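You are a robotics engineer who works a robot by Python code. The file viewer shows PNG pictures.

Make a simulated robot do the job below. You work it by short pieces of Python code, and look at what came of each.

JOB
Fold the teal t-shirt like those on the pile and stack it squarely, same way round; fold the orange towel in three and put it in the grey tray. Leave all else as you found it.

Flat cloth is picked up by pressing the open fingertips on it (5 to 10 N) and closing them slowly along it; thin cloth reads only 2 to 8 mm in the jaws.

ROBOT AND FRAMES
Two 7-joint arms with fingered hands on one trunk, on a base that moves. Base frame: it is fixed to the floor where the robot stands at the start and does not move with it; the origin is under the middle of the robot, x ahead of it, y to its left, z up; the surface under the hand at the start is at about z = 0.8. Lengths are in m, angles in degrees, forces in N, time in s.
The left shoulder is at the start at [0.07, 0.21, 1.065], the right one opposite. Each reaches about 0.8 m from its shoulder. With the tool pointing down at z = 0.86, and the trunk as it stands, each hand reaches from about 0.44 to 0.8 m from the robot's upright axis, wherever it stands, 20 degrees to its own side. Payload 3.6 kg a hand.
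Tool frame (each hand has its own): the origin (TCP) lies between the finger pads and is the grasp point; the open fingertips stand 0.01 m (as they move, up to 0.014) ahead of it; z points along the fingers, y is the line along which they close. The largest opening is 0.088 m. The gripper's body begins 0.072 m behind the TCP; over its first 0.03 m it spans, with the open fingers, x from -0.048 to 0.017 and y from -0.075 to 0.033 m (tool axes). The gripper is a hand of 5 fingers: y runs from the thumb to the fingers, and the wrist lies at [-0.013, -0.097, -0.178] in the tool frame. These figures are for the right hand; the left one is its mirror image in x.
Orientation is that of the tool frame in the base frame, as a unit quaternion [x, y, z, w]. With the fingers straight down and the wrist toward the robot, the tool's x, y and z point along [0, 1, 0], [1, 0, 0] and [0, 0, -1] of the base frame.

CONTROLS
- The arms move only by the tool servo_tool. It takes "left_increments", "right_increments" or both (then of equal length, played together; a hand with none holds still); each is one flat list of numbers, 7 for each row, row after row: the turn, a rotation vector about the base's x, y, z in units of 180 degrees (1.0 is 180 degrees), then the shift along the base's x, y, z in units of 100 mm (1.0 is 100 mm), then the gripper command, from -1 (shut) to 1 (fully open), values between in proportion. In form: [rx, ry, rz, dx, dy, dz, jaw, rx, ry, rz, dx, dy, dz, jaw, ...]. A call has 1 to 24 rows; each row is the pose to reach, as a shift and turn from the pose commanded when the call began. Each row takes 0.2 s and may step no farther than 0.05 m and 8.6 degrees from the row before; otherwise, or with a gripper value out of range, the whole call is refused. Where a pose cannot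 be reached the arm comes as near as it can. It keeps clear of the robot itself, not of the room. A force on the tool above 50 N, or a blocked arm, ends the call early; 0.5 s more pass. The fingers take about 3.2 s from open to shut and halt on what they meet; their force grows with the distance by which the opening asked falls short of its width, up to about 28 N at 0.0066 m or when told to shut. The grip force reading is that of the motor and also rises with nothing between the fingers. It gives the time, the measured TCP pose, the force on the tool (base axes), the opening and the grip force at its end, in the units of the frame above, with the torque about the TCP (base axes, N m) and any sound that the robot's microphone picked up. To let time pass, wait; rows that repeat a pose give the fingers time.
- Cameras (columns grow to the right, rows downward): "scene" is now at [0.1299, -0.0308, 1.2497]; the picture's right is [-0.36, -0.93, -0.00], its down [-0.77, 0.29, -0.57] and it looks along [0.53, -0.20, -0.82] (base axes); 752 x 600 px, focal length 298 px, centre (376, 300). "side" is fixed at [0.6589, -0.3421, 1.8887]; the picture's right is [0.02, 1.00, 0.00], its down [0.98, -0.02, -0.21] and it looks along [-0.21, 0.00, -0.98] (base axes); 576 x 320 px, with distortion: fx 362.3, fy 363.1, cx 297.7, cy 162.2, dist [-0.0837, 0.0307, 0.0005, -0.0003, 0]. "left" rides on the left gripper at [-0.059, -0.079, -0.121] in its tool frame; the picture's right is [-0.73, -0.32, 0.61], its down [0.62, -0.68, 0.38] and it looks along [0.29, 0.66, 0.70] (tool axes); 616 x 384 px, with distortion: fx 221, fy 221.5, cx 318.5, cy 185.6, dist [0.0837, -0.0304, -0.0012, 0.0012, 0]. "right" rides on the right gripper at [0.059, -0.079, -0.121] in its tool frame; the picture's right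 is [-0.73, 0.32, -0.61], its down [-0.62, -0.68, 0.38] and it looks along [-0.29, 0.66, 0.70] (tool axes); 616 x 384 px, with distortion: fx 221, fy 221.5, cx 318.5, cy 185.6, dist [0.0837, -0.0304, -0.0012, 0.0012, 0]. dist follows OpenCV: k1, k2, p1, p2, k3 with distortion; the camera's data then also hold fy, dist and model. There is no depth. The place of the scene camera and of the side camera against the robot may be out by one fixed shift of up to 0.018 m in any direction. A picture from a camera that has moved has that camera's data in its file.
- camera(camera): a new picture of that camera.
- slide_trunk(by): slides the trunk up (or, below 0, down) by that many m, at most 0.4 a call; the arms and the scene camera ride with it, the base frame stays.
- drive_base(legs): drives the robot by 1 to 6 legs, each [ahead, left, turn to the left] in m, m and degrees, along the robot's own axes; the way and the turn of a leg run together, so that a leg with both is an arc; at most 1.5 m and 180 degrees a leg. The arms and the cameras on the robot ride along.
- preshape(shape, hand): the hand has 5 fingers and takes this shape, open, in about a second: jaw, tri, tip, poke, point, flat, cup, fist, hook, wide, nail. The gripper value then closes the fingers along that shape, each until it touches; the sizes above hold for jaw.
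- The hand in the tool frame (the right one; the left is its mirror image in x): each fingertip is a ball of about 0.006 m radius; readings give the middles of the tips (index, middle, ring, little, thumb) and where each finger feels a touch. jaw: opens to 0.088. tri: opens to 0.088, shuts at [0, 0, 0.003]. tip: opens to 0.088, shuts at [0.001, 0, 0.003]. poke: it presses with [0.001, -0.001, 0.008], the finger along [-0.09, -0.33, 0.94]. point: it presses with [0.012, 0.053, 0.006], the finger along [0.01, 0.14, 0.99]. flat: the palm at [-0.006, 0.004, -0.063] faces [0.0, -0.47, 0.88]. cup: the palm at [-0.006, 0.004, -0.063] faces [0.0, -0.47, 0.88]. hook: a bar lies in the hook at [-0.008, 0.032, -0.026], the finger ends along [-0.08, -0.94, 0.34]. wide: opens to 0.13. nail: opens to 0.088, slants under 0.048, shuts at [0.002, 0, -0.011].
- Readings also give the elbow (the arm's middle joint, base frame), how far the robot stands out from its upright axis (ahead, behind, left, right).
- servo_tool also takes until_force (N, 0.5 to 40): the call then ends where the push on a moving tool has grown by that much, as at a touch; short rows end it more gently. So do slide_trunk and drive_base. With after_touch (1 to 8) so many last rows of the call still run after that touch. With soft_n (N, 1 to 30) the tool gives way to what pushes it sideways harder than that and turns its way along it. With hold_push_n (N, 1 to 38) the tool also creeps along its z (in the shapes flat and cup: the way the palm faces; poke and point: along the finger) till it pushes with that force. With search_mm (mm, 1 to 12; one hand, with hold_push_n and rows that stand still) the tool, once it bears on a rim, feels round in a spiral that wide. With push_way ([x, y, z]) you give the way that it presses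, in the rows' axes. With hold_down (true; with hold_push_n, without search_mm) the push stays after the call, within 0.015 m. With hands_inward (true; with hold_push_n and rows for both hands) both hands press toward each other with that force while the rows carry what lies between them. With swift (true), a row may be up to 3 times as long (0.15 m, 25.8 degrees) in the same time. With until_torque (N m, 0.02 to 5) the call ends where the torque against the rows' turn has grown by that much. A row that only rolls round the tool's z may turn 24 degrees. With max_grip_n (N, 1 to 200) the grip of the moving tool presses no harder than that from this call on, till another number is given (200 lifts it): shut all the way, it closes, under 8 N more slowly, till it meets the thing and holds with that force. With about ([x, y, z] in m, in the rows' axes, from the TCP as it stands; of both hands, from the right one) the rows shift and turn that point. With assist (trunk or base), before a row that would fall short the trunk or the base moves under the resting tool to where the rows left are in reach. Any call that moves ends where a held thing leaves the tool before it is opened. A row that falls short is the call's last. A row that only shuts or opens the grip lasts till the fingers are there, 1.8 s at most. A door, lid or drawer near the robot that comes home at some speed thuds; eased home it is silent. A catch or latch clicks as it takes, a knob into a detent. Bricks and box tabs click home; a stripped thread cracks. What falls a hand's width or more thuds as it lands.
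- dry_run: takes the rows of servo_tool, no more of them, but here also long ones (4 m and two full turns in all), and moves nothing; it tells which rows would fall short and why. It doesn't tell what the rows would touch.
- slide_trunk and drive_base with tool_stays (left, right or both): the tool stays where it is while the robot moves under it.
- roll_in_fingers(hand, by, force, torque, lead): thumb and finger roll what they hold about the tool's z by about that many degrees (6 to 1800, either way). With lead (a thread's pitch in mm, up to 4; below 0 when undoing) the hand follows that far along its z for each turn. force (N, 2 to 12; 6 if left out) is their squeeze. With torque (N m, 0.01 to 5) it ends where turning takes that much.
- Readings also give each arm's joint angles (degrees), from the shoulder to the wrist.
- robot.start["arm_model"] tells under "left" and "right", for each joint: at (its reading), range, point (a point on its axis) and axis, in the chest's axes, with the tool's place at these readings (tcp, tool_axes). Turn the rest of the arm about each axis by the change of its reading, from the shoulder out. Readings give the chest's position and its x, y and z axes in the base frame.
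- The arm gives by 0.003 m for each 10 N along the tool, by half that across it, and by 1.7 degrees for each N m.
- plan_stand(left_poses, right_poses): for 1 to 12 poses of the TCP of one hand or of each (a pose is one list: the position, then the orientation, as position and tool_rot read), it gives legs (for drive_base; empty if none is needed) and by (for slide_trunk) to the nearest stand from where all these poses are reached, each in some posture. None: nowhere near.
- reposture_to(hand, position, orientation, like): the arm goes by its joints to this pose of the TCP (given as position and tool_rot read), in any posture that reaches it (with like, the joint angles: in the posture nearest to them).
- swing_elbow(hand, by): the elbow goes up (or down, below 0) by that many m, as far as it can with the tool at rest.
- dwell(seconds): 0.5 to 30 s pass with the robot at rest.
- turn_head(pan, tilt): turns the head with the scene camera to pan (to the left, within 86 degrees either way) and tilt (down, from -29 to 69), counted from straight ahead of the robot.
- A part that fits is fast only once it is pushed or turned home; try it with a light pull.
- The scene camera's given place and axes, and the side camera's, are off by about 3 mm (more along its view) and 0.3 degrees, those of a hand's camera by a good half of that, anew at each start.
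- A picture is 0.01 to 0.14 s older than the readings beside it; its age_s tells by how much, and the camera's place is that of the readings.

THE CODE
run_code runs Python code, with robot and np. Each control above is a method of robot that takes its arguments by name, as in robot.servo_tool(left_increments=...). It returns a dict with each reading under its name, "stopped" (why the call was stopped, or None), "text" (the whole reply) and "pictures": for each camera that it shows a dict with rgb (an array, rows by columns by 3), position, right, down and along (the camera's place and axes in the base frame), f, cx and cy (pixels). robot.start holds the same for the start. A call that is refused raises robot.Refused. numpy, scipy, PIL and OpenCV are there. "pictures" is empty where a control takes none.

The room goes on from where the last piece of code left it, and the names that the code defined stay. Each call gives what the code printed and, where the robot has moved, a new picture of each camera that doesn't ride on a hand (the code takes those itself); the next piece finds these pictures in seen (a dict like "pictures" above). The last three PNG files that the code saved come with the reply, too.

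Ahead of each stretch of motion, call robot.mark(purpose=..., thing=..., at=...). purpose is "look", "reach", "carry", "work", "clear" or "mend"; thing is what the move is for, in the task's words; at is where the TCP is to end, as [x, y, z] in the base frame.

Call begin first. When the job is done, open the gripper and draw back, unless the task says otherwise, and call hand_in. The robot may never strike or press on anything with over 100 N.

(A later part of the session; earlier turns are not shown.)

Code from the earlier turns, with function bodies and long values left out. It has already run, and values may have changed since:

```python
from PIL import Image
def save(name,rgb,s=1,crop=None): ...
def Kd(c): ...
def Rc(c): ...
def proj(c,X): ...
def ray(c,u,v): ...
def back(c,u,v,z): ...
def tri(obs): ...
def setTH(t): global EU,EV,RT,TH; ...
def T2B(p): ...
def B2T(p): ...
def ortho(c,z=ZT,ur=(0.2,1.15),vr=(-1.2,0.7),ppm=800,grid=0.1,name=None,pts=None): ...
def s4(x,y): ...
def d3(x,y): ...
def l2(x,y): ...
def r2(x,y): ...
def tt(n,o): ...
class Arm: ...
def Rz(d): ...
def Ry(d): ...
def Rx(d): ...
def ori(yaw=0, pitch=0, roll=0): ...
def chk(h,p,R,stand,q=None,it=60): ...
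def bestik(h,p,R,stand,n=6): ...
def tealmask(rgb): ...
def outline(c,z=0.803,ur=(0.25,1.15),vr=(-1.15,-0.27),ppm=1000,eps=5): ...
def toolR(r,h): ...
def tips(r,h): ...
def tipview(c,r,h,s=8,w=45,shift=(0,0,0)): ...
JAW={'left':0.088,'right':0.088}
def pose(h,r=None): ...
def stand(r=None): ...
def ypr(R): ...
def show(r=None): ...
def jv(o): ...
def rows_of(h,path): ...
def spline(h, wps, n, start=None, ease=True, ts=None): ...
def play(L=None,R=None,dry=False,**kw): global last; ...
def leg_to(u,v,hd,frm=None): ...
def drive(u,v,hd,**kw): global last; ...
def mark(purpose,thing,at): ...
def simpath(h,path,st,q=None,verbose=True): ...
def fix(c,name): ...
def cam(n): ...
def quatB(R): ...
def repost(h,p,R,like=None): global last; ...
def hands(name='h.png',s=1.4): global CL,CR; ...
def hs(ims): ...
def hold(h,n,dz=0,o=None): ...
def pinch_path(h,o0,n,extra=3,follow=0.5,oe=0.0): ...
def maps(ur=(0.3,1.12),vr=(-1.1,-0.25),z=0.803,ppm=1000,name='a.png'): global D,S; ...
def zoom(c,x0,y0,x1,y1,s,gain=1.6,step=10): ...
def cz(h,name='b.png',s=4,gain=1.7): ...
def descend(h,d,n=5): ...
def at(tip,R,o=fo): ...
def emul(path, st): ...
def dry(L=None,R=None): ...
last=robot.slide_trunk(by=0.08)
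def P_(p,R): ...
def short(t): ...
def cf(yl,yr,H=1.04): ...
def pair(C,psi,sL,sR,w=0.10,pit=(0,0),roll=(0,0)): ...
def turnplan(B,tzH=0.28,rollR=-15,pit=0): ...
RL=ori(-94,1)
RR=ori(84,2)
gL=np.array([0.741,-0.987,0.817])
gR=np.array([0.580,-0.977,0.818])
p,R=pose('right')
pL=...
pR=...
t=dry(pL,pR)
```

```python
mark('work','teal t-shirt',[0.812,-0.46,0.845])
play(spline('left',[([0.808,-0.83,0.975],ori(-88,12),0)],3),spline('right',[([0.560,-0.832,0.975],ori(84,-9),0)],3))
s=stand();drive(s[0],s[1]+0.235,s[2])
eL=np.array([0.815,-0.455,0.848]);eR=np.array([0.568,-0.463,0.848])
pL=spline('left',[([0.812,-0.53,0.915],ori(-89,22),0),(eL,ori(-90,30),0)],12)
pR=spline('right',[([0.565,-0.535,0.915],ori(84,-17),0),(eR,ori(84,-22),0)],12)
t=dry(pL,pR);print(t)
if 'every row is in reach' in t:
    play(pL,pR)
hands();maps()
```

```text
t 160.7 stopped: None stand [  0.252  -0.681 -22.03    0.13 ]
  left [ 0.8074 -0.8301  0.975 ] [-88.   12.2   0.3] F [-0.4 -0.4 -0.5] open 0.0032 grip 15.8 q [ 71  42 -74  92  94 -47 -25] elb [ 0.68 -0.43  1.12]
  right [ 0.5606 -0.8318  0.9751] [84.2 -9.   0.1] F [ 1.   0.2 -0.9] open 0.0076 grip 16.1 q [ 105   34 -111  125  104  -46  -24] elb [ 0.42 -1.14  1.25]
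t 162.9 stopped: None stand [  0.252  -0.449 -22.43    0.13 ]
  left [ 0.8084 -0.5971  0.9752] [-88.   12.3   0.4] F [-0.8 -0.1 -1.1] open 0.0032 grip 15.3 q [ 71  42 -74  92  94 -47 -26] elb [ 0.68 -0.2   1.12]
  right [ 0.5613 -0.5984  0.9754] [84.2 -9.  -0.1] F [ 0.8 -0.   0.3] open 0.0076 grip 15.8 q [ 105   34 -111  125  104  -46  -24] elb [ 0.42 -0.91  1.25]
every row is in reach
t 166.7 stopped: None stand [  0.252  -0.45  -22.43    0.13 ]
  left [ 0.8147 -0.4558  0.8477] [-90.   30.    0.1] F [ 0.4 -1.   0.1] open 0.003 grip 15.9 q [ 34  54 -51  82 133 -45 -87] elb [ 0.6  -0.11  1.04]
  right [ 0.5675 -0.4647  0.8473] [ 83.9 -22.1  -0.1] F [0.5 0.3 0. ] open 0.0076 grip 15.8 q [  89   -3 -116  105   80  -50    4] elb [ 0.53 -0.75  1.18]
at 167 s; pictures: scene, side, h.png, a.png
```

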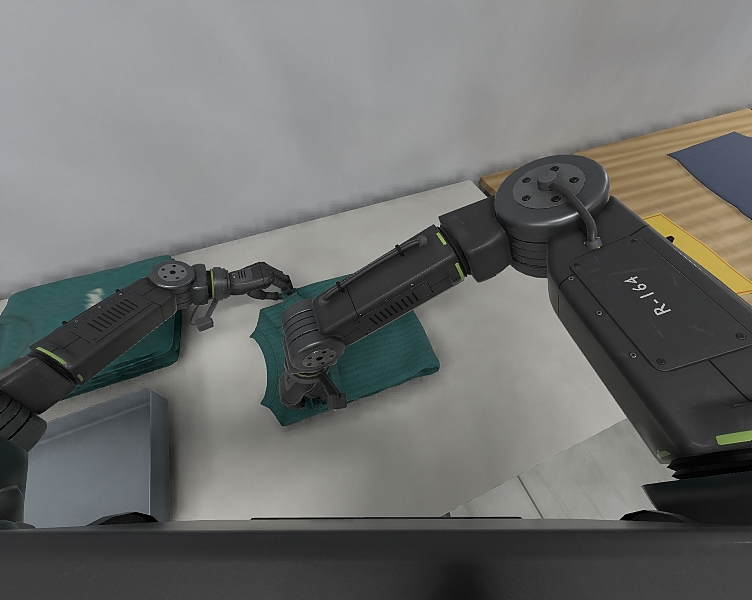

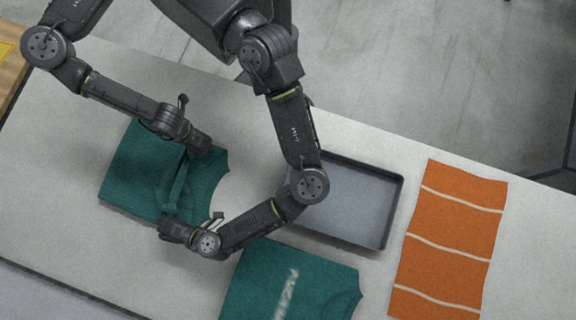

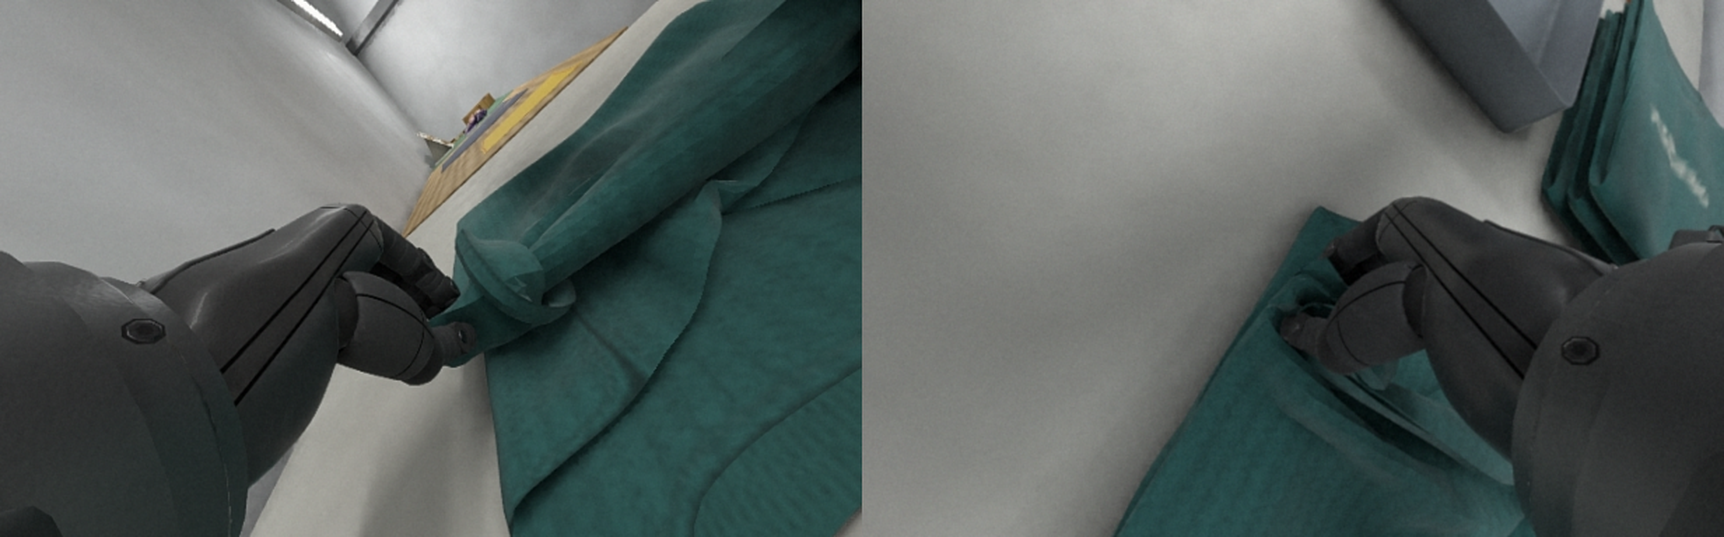

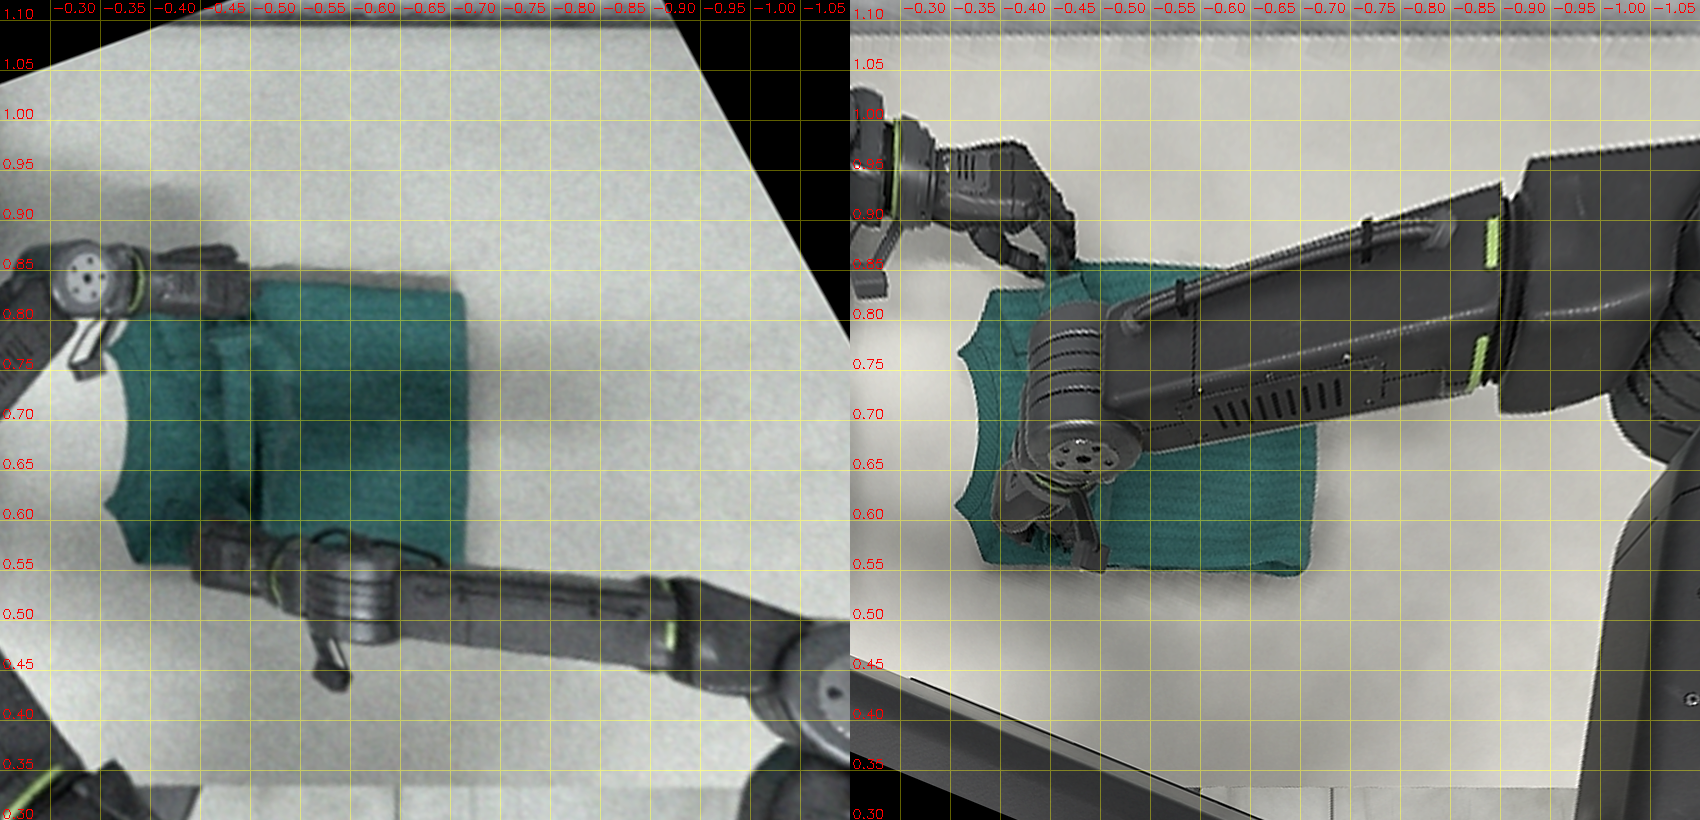

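```python
mark('clear','teal t-shirt',[0.76,-0.47,0.90])
pL=spline('left',[([0.807,-0.448,0.84],ori(-90,30),0)],3);pR=spline('right',[([0.569,-0.456,0.84],ori(84,-22),0)],3)
eL,eR=pL[-1],pR[-1]
pL+=[(eL[0],eL[1],0.05)]*6;pR+=[(eR[0],eR[1],0.05)]*6
pL+=[(a,b,0.05) for a,b,c in spline('left',[(eL[0]+[0,0.012,0.035],ori(-90,22),0.05),([0.785,-0.45,0.915],ori(-90,5),0.05)],8,start=eL)]
pR+=[(a,b,0.05) for a,b,c in spline('right',[(eR[0]+[0,0.012,0.035],ori(82,-18),0.05),([0.57,-0.52,0.935],ori(62,-10),0.05)],8,start=eR)]
t=dry(pL,pR);print(t)
if 'every row is in reach' in t:
    play(pL,pR)
hands();maps((0.48,0.9),(-0.75,-0.33),0.815,2000)
```

```text
every row is in reach
t 171.5 stopped: None stand [  0.252  -0.45  -22.43    0.13 ]
  left [ 0.7857 -0.45    0.9148] [-90.    4.9  -0.2] F [ 0.3  0.2 -0.1] open 0.0488 grip 0.0 q [ 57  62 -68 103  99 -51 -39] elb [ 0.63 -0.1   1.11]
  right [ 0.5699 -0.5196  0.9347] [61.9 -9.8  0. ] F [-0.1  0.5 -0.5] open 0.0516 grip 0.0 q [  86   22 -100  125   70  -57   24] elb [ 0.48 -0.86  1.17]
at 171 s; pictures: scene, side, h.png, a.png
```

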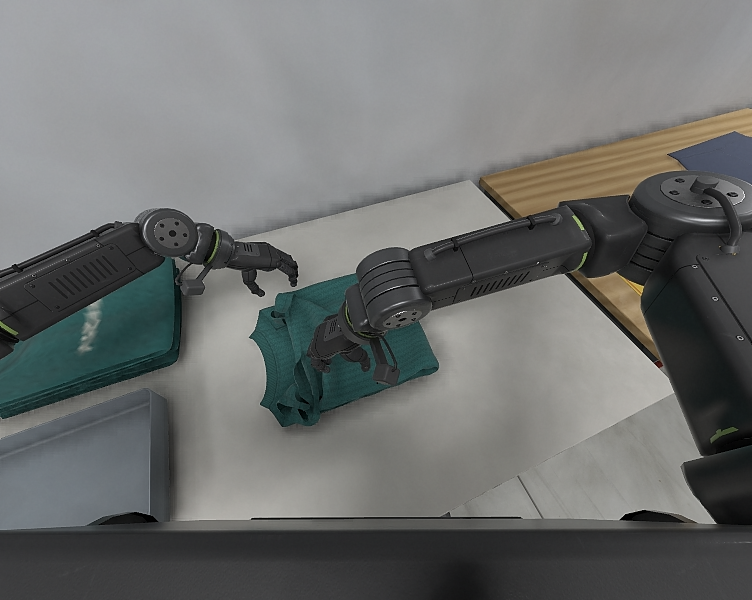

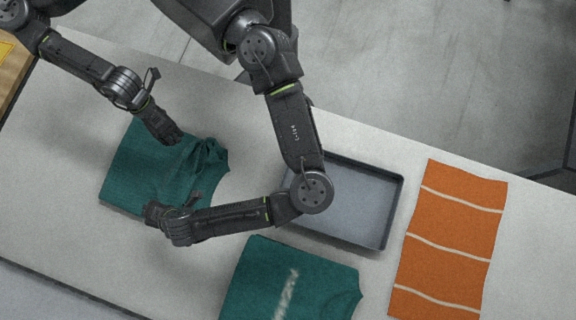

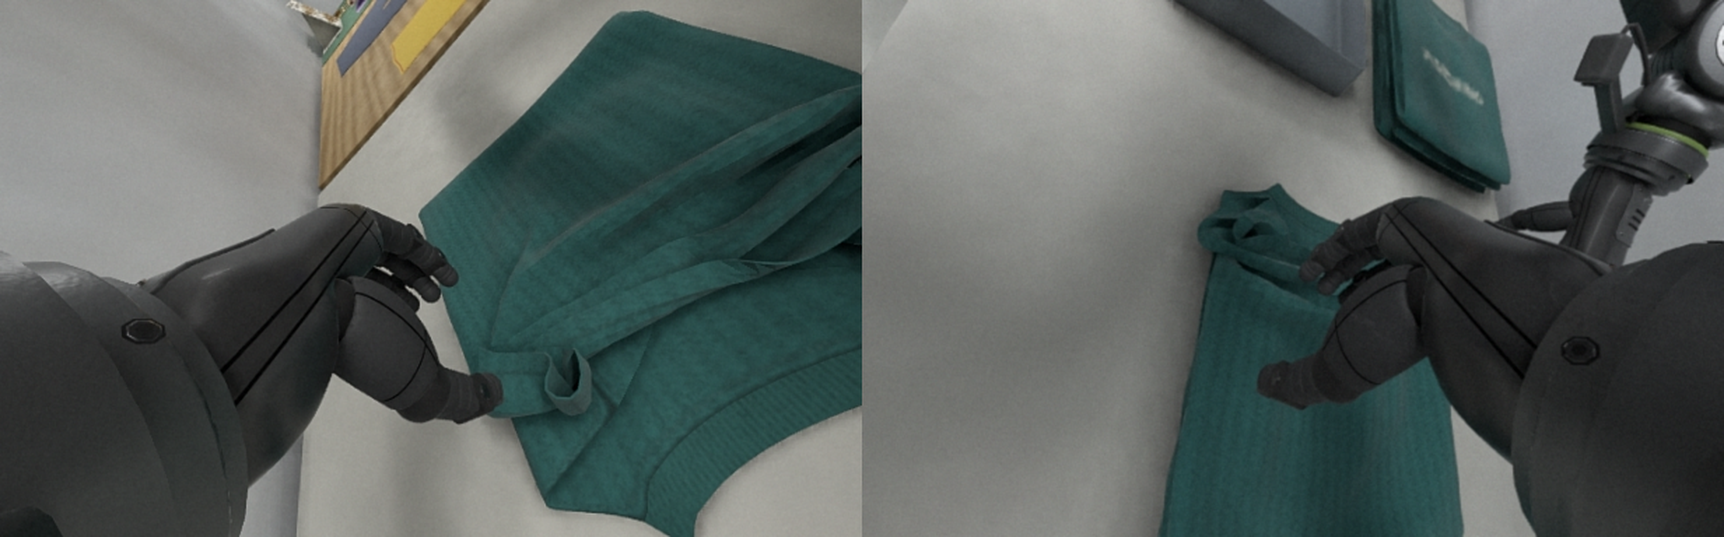

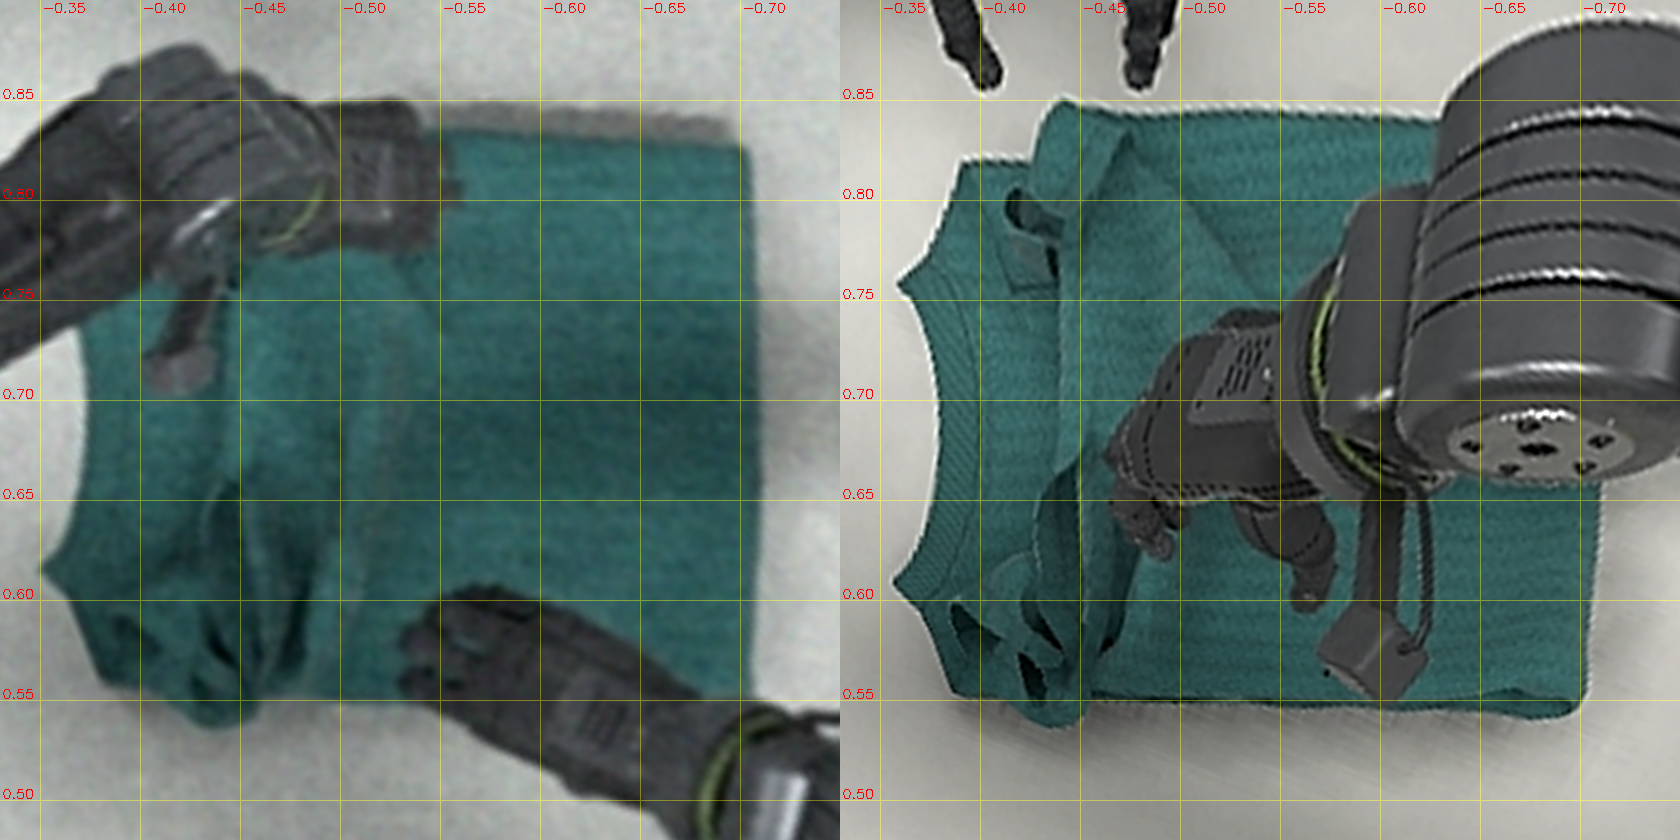

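```python
A=stand();print(A)
def rel(st,x,y,z): return np.r_[(Rz(st[2])@[x,y,0])[:2]+np.array(st[:2]),z]
def turnplan(B,tzH,sL=50,sR=-5,rollR=-20,rollL=0,pit=0,w=0.10):
    AH=A[:3]+(tzH,);BH=B[:3]+(tzH,)
    seq=[(pair((0.688,-0.68,0.9),-90,22,42),A),(pair((0.688,-0.68,0.812),-90,22,42),A),(pair((0.69,-0.60,0.95),-90,22,42),A),(pair((0.70,-0.60,1.10),-90,25,40),A),
      (pair((0.70,-0.60,1.10+tzH-A[3]),-90,25,40),AH),
      (pair(rel(A,0.53,0,1.22),-55,30,35),AH),(pair(rel(A,0.54,0,1.22),-20,35,30),AH),
      (pair(rel(B,0.54,0,1.22),B[2]+2,35,30),BH),(pair((0.88,0.08,1.22),55,45,15,roll=(rollL/2,rollR/2)),BH),
      (pair((0.905,0.15,1.17),90,sL,sR,roll=(rollL,rollR),pit=(pit,pit)),BH),(pair((0.905,0.0,1.04),90,sL,sR,pit=(pit,pit),roll=(rollL,rollR)),BH),(pair((0.905,-0.1,0.945),90,sL,sR,pit=(pit,pit),roll=(rollL,rollR)),BH),(pair((0.905,-0.175,0.875),90,sL,sR,pit=(pit,pit),roll=(rollL,rollR)),BH),(pair((0.905,-0.23,0.875),90,sL,sR,pit=(0,0),roll=(rollL,rollR)),BH)]
    return [s[0][0] for s in seq],[s[0][1] for s in seq],[s[1] for s in seq]
import itertools,time
t0=time.time()
for B,tz,(sL,sR,rr) in itertools.product([(0.32,-0.17,15,0),(0.32,-0.22,15,0),(0.31,-0.22,25,0),(0.33,-0.14,8,0)],(0.13,0.2),((55,-10,-20),(62,-15,-25))):
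    L,R,sts=turnplan(B,tz,sL,sR,rr)
    print(B,tz,sL,sR,rr,short(dry(emul(L,sts),emul(R,sts))))
print(time.time()-t0)
```

```text
(np.float64(0.2521878849284289), np.float64(-0.4495569715790486), np.float64(-22.43), 0.1298999999999999)
(0.32, -0.17, 15, 0) 0.13 55 -10 -20 left  row 14 (row 14: joint 2, 6 at its end  | right  row 10, 11 (row 10: the arm is stretched
(0.32, -0.17, 15, 0) 0.13 62 -15 -25 right  row 10, 11 (row 10: the arm is stretched
(0.32, -0.17, 15, 0) 0.2 55 -10 -20 left  row 14 (row 14: the arm would meet the robot's body | right  row 10, 11 (row 10: the arm is stretched
(0.32, -0.17, 15, 0) 0.2 62 -15 -25 right  row 10, 11 (row 10: the arm is stretched
(0.32, -0.22, 15, 0) 0.13 55 -10 -20 right  row 9, 10, 11 (row 9: the arm is stretched
(0.32, -0.22, 15, 0) 0.13 62 -15 -25 right  row 9, 10, 11 (row 9: the arm is stretched
(0.32, -0.22, 15, 0) 0.2 55 -10 -20 right  row 10, 11 (row 10: the arm is stretched
(0.32, -0.22, 15, 0) 0.2 62 -15 -25 right  row 10, 11 (row 10: the arm is stretched
(0.31, -0.22, 25, 0) 0.13 55 -10 -20 left  row 14 (row 14: joint 2, 6 at its end  | right  row 10, 11 (row 10: the arm is stretched
(0.31, -0.22, 25, 0) 0.13 62 -15 -25 right  row 10, 11 (row 10: the arm is stretched
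(0.31, -0.22, 25, 0) 0.2 55 -10 -20 left  row 14 (row 14: the arm would meet the robot's body | right  row 10, 11 (row 10: the arm is stretched
(0.31, -0.22, 25, 0) 0.2 62 -15 -25 left  row 14 (row 14: the arm would meet the robot's body | right  row 10, 11 (row 10: the arm is stretched
(0.33, -0.14, 8, 0) 0.13 55 -10 -20 right  row 10, 11 (row 10: the arm is stretched
(0.33, -0.14, 8, 0) 0.13 62 -15 -25 right  row 10, 11 (row 10: the arm is stretched
(0.33, -0.14, 8, 0) 0.2 55 -10 -20 right  row 10, 11 (row 10: the arm is stretched
(0.33, -0.14, 8, 0) 0.2 62 -15 -25 right  row 10, 11 (row 10: joint 2 at its end 
38.371293783187866
at 171 s; pictures: scene, side
```

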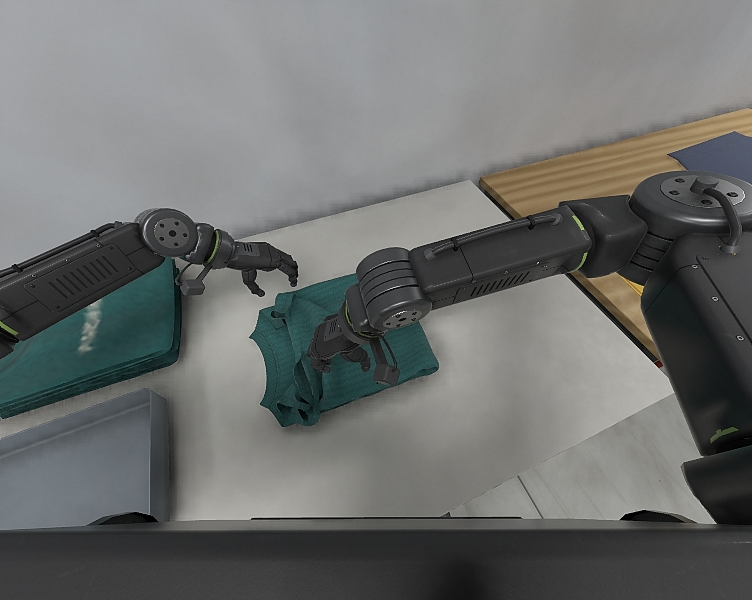

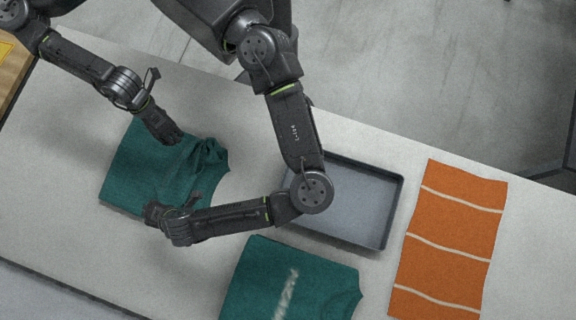

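```python
def layseq(rs=(-15,35,-25),re=(10,15,-15),ls=(45,10,0),le=(55,0,0),v0=0.15):
    out=[]
    for f,(v,z) in zip((0,0.45,0.75,1,1),((v0,1.17),(0.0,1.04),(-0.1,0.945),(-0.175,0.875),(-0.225,0.875))):
        r=np.array(rs)*(1-f)+np.array(re)*f;l=np.array(ls)*(1-f)+np.array(le)*f
        out.append(pair((0.905,v,z),90,l[0],r[0],pit=(l[1],r[1]),roll=(l[2],r[2])))
    return out
def turnplan(B,tzH,**kw):
    AH=A[:3]+(tzH,);BH=B[:3]+(tzH,)
    seq=[(pair((0.688,-0.68,0.9),-90,22,42),A),(pair((0.688,-0.68,0.812),-90,22,42),A),(pair((0.69,-0.60,0.95),-90,22,42),A),(pair((0.70,-0.60,1.12),-90,25,40),A),
      (pair(rel(A,0.53,0,1.22),-55,30,35,pit=(10,10)),AH),(pair(rel(A,0.54,0,1.22),-20,35,30,pit=(15,15)),AH),
      (pair(rel(B,0.54,0,1.22),B[2]+2,35,30,pit=(15,15)),BH),(pair((0.89,0.05,1.22),55,42,5,pit=(12,25),roll=(0,-12)),BH)]+[(x,BH) for x in layseq(**kw)]
    return [s[0][0] for s in seq],[s[0][1] for s in seq],[s[1] for s in seq]
for B,tz in itertools.product([(0.33,-0.14,8,0),(0.325,-0.15,12,0),(0.325,-0.11,10,0)],(0.13,)):
  for kw in (dict(),dict(rs=(-22,40,-25),re=(5,20,-20))):
    L,R,sts=turnplan(B,tz,**kw)
    print(B,tz,kw,short(dry(emul(L,sts),emul(R,sts))))
    W=[p+Rm@np.array([-0.013,-0.097,-0.178]) for p,Rm,o in R[8:]];sh=rel(B,0.0676,-0.21,1.0644+tz)
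    print('   wrist',np.round(W[0],2),np.round(W[3],2),np.round([np.linalg.norm(w-sh) for w in W],3))
```

```text
(0.33, -0.14, 8, 0) 0.13 {} right  row 9 (row 9: the arm is stretched
   wrist [ 0.96 -0.03  1.25] [ 1.   -0.31  1.03] [0.614 0.572 0.575 0.594 0.594]
(0.33, -0.14, 8, 0) 0.13 {'rs': (-22, 40, -25), 're': (5, 20, -20)} every row is in reach
   wrist [ 0.95 -0.04  1.23] [ 0.98 -0.33  1.01] [0.606 0.563 0.566 0.583 0.584]
(0.325, -0.15, 12, 0) 0.13 {} left  row 13 (row 13: joint 2, 6 at its end  | right  row 9 (row 9: the arm is stretched
   wrist [ 0.96 -0.03  1.25] [ 1.   -0.31  1.03] [0.608 0.565 0.567 0.586 0.586]
(0.325, -0.15, 12, 0) 0.13 {'rs': (-22, 40, -25), 're': (5, 20, -20)} left  row 13 (row 13: joint 2, 6 at its end 
   wrist [ 0.95 -0.04  1.23] [ 0.98 -0.33  1.01] [0.6   0.556 0.558 0.575 0.576]
(0.325, -0.11, 10, 0) 0.13 {} left  row 13 (row 13: joint 2, 6 at its end 
   wrist [ 0.96 -0.03  1.25] [ 1.   -0.31  1.03] [0.596 0.561 0.569 0.592 0.595]
(0.325, -0.11, 10, 0) 0.13 {'rs': (-22, 40, -25), 're': (5, 20, -20)} left  row 13 (row 13: joint 2, 6 at its end 
   wrist [ 0.95 -0.04  1.23] [ 0.98 -0.33  1.01] [0.589 0.553 0.561 0.582 0.586]
at 171 s; pictures: scene, side
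```

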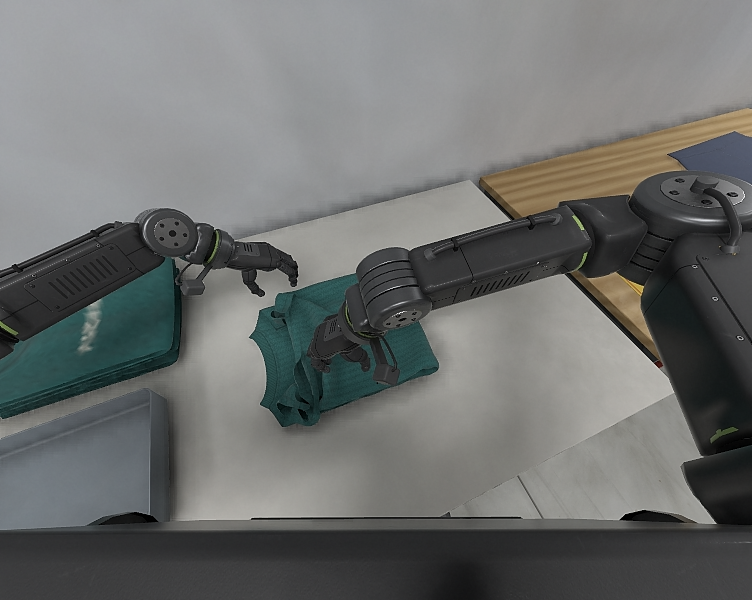

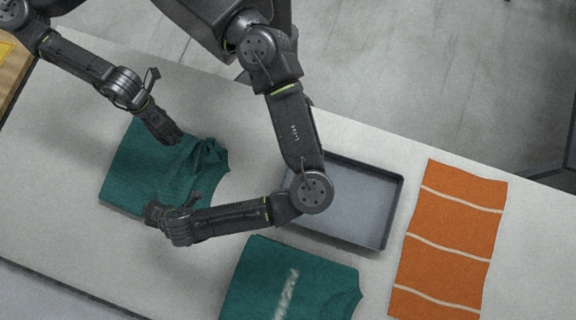

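```python
for sL,sR in ((22,42),(30,35),(35,28),(40,22),(30,15)):
    seq=[pair((0.688,-0.68,0.9),-90,sL,sR),pair((0.688,-0.68,0.812),-90,sL,sR,pit=(-4,-4)),pair((0.69,-0.62,0.90),-90,sL,sR),pair((0.70,-0.60,1.0),-90,sL,sR),pair((0.70,-0.60,1.14),-88,30,38)]
    print(sL,sR,short(dry([s[0] for s in seq],[s[1] for s in seq])))
Image.fromarray(hs([zoom(cam('scene'),330,250,460,420,5),zoom(cam('side'),85,100,185,235,6)])).save('b.png')
```

```text
22 42 every row is in reach
30 35 every row is in reach
35 28 every row is in reach
40 22 left  row 2 (row 2: the arm is stretched
30 15 every row is in reach
at 171 s; pictures: scene, side, b.png
```

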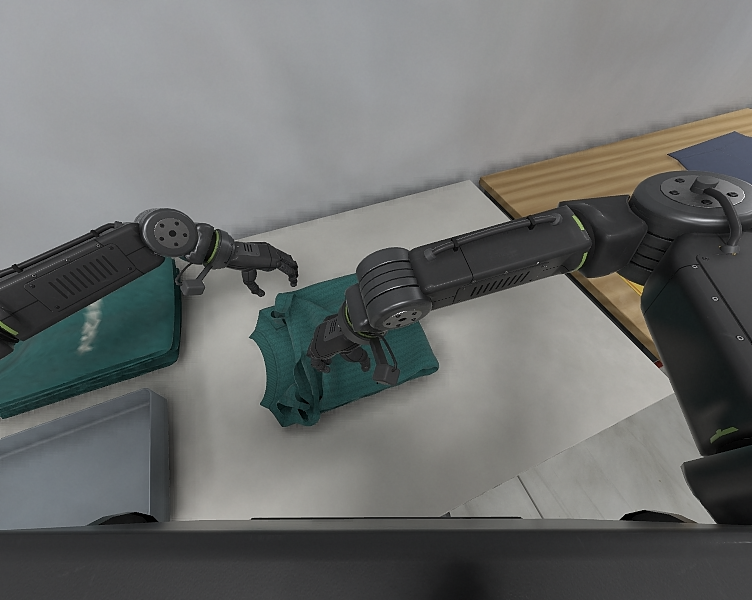

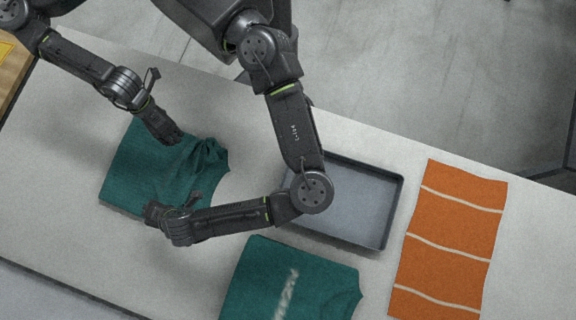

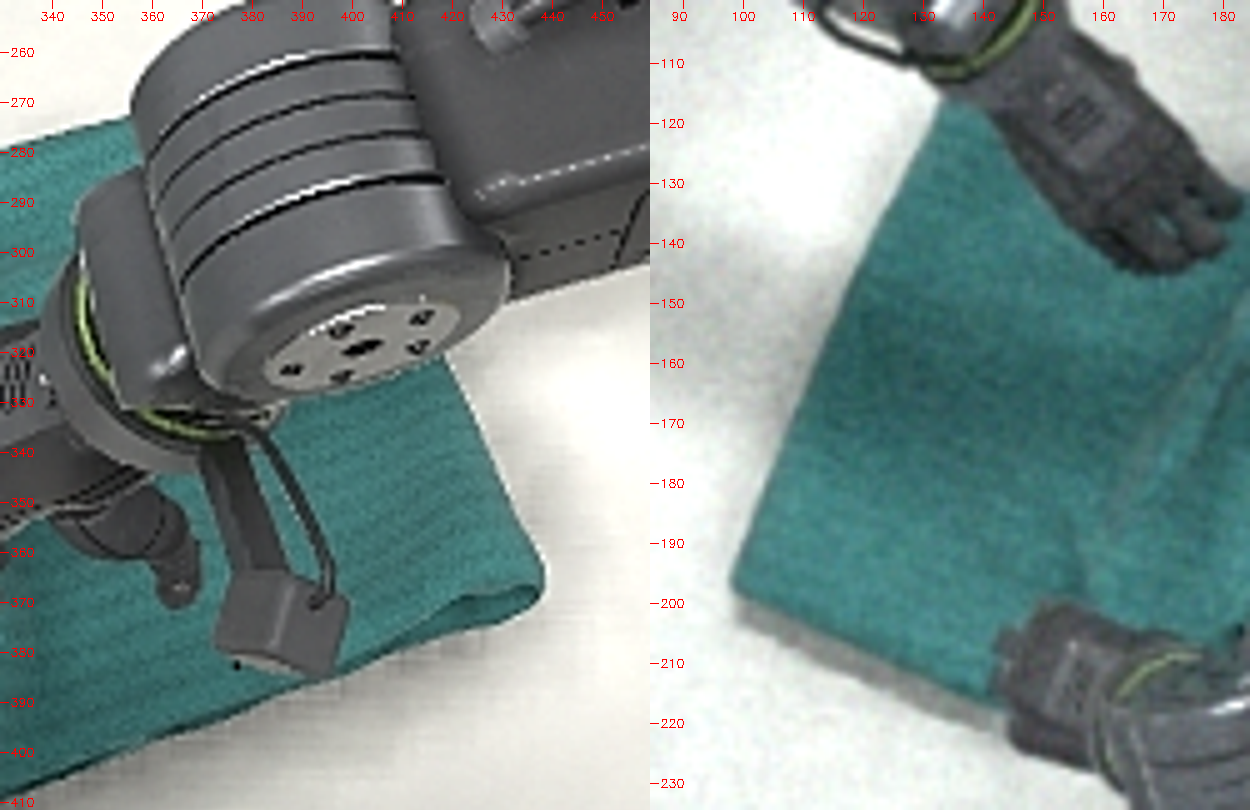

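```python
O=0.047;fo=np.array([0,0.0295,0.003])
RL=ori(-120,-1.5);RR=ori(-70,-1.5)
gL=np.array([0.775,-0.714,0.807])-RL@fo;gR=np.array([0.598,-0.713,0.807])-RR@fo
print(gL,gR)
mark('reach','teal t-shirt',gL)
up=np.array([0,0,0.034])
pL=[(a,b,O) for a,b,c in spline('left',[(gL+[0,0.05,0.085],ori(-112,0),O),(gL+up,RL,O)],22,ts=[0,0.7,1])]
pR=[(a,b,O) for a,b,c in spline('right',[(gR+[-0.01,0.03,0.09],ori(-35,-3),O),(gR+up,RR,O)],22,ts=[0,0.73,1])]
t=dry(pL,pR);print(t)
if 'every row is in reach' in t:
    play(pL,pR);hands()
    Image.fromarray(hs([cz('left',None),cz('right',None)])).save('b.png')
    for h in('left','right'): print(h,B2T(tips(last,h)).round(4))
```

```text
[ 0.78970568 -0.68852901  0.81077119] [ 0.58794072 -0.68536236  0.81077119]
every row is in reach
t 177.4 stopped: None stand [  0.252  -0.45  -22.43    0.128]
  left [ 0.7894 -0.689   0.8446] [-1.201e+02 -1.500e+00 -1.000e-01] F [-0.4 -0.  -0.3] open 0.0471 grip 0.0 q [ 68   5 -74  40 100 -68 -73] elb [ 0.66 -0.39  1.08]
  right [ 0.5878 -0.6854  0.8448] [-69.7  -1.6  -0.1] F [-0.5 -0.2 -0.3] open 0.047 grip 0.0 q [ 101    9 -135  119   64  -81  164] elb [ 0.51 -0.81  1.23]
left [[ 0.7702 -0.7123  0.841 ]
 [ 0.7817 -0.7203  0.8405]
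 [ 0.7949 -0.7263  0.8442]
 [ 0.8042 -0.7346  0.8539]
 [ 0.8035 -0.6629  0.8432]]
right [[ 0.6023 -0.7104  0.8411]
 [ 0.59   -0.7159  0.841 ]
 [ 0.5766 -0.7215  0.8444]
 [ 0.5652 -0.7283  0.8545]
 [ 0.5775 -0.6574  0.8427]]
at 177 s; pictures: scene, side, h.png, b.png
```

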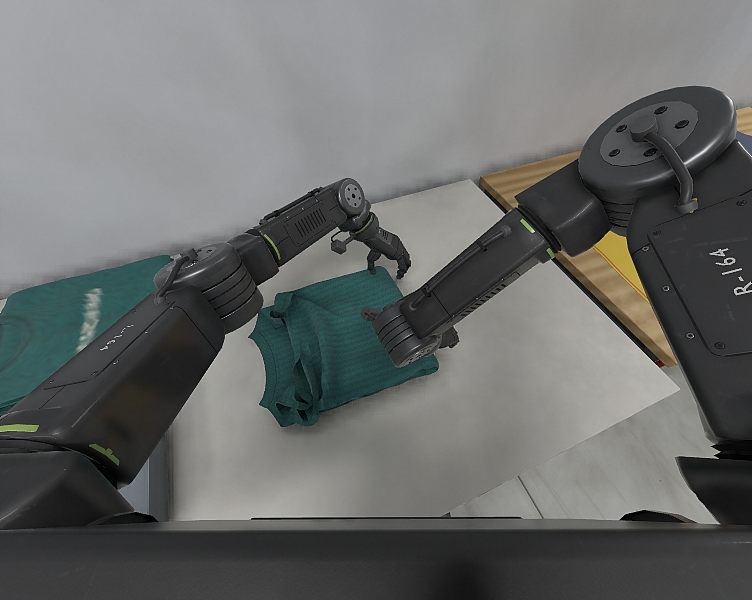

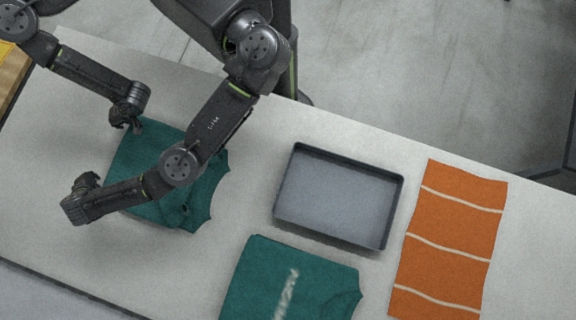

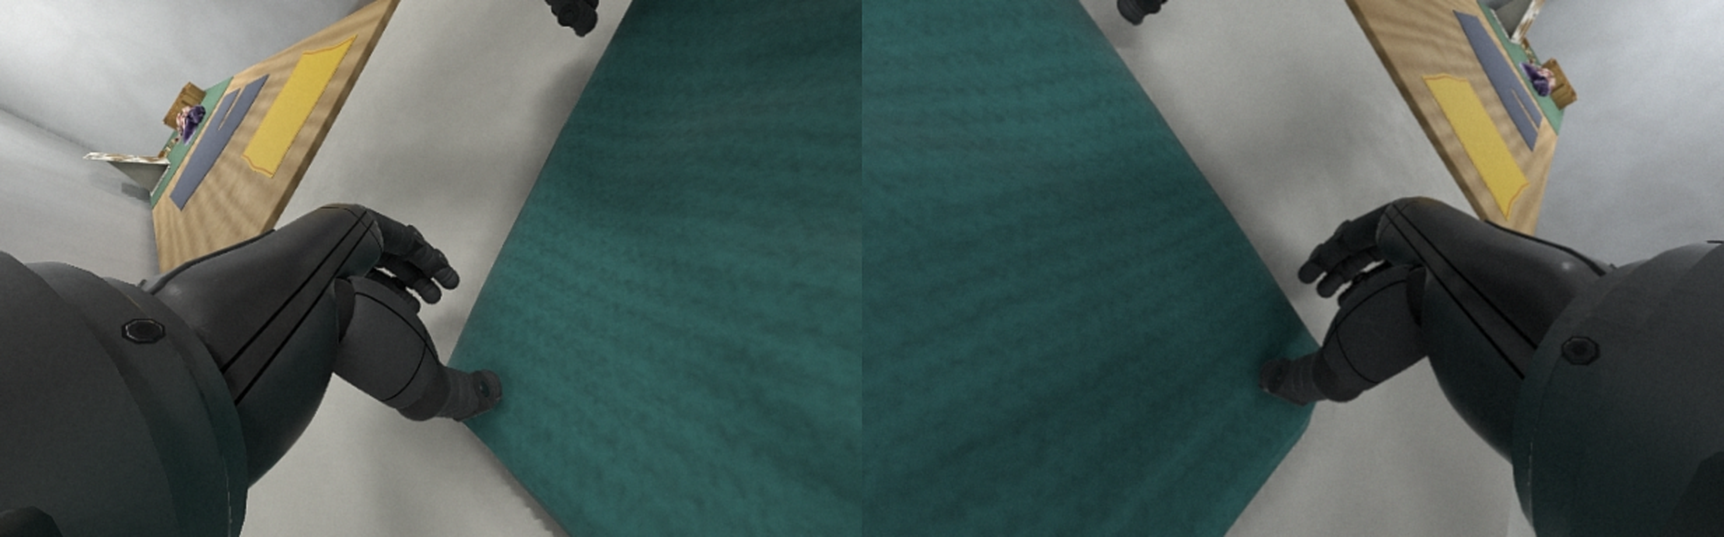

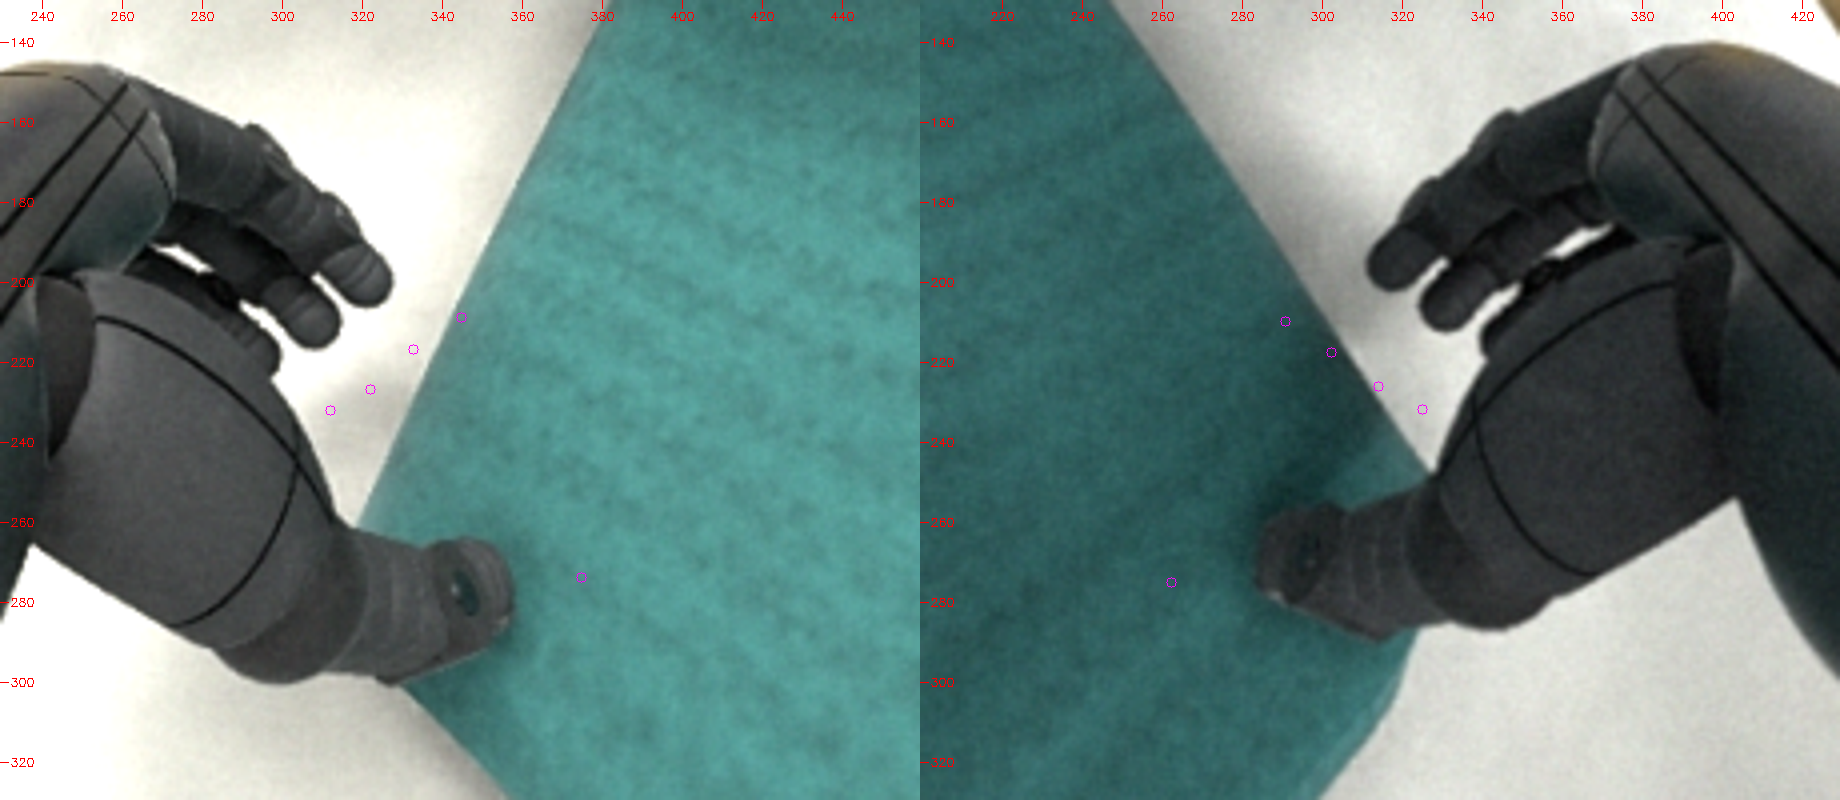

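```python
CL=cam('left');CR=cam('right')
print('L',B2T(back(CL,344.5,207,0.815)).round(3),B2T(back(CL,320,257,0.815)).round(3),B2T(back(CL,358,330,0.815)).round(3))
print('R',B2T(back(CR,297,203,0.815)).round(3),B2T(back(CR,328,247,0.815)).round(3),B2T(back(CR,299,330,0.815)).round(3))
gL2=gL+[0,0.001,0.007];gR2=gR+[0,-0.001,0.007]
pL=[(a,b,O) for a,b,c in spline('left',[(gL2,RL,O)],4)];pR=[(a,b,O) for a,b,c in spline('right',[(gR2,RR,O)],4)]
play(pL+[pL[-1]]*4,pR+[pR[-1]]*4,hold_push_n=7)
for h in('left','right'): print(h,B2T(tips(last,h)).round(4))
Image.fromarray(hs([cz('left',None),cz('right',None)])).save('b.png')
```

```text
L [ 0.769 -0.704  0.815] [ 0.815 -0.704  0.815] [ 0.837 -0.652  0.815]
R [ 0.605 -0.71   0.815] [ 0.558 -0.711  0.815] [ 0.536 -0.652  0.815]
t 179.6 stopped: None stand [  0.252  -0.45  -22.43    0.128]
  left [ 0.7892 -0.688   0.816 ] [-120.1   -2.1    0.2] F [-0.6  0.1 10.7] open 0.049 grip 0.1 q [ 66   1 -73  31  99 -67 -80] elb [ 0.65 -0.41  1.07]
  right [ 0.5879 -0.6859  0.8147] [-70.2  -1.8   0.2] F [ 0.1 -1.   7.8] open 0.047 grip 0.1 q [  96    8 -137  115   61  -80  165] elb [ 0.51 -0.81  1.2 ]
left [[ 0.7701 -0.7113  0.8121]
 [ 0.7816 -0.7194  0.8116]
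 [ 0.7947 -0.7254  0.8154]
 [ 0.8039 -0.7338  0.8251]
 [ 0.8044 -0.6613  0.8136]]
right [[ 0.6022 -0.711   0.8109]
 [ 0.5899 -0.7164  0.8107]
 [ 0.5764 -0.7219  0.814 ]
 [ 0.5649 -0.7287  0.824 ]
 [ 0.5768 -0.6565  0.8141]]
at 180 s; pictures: scene, side, b.png
```

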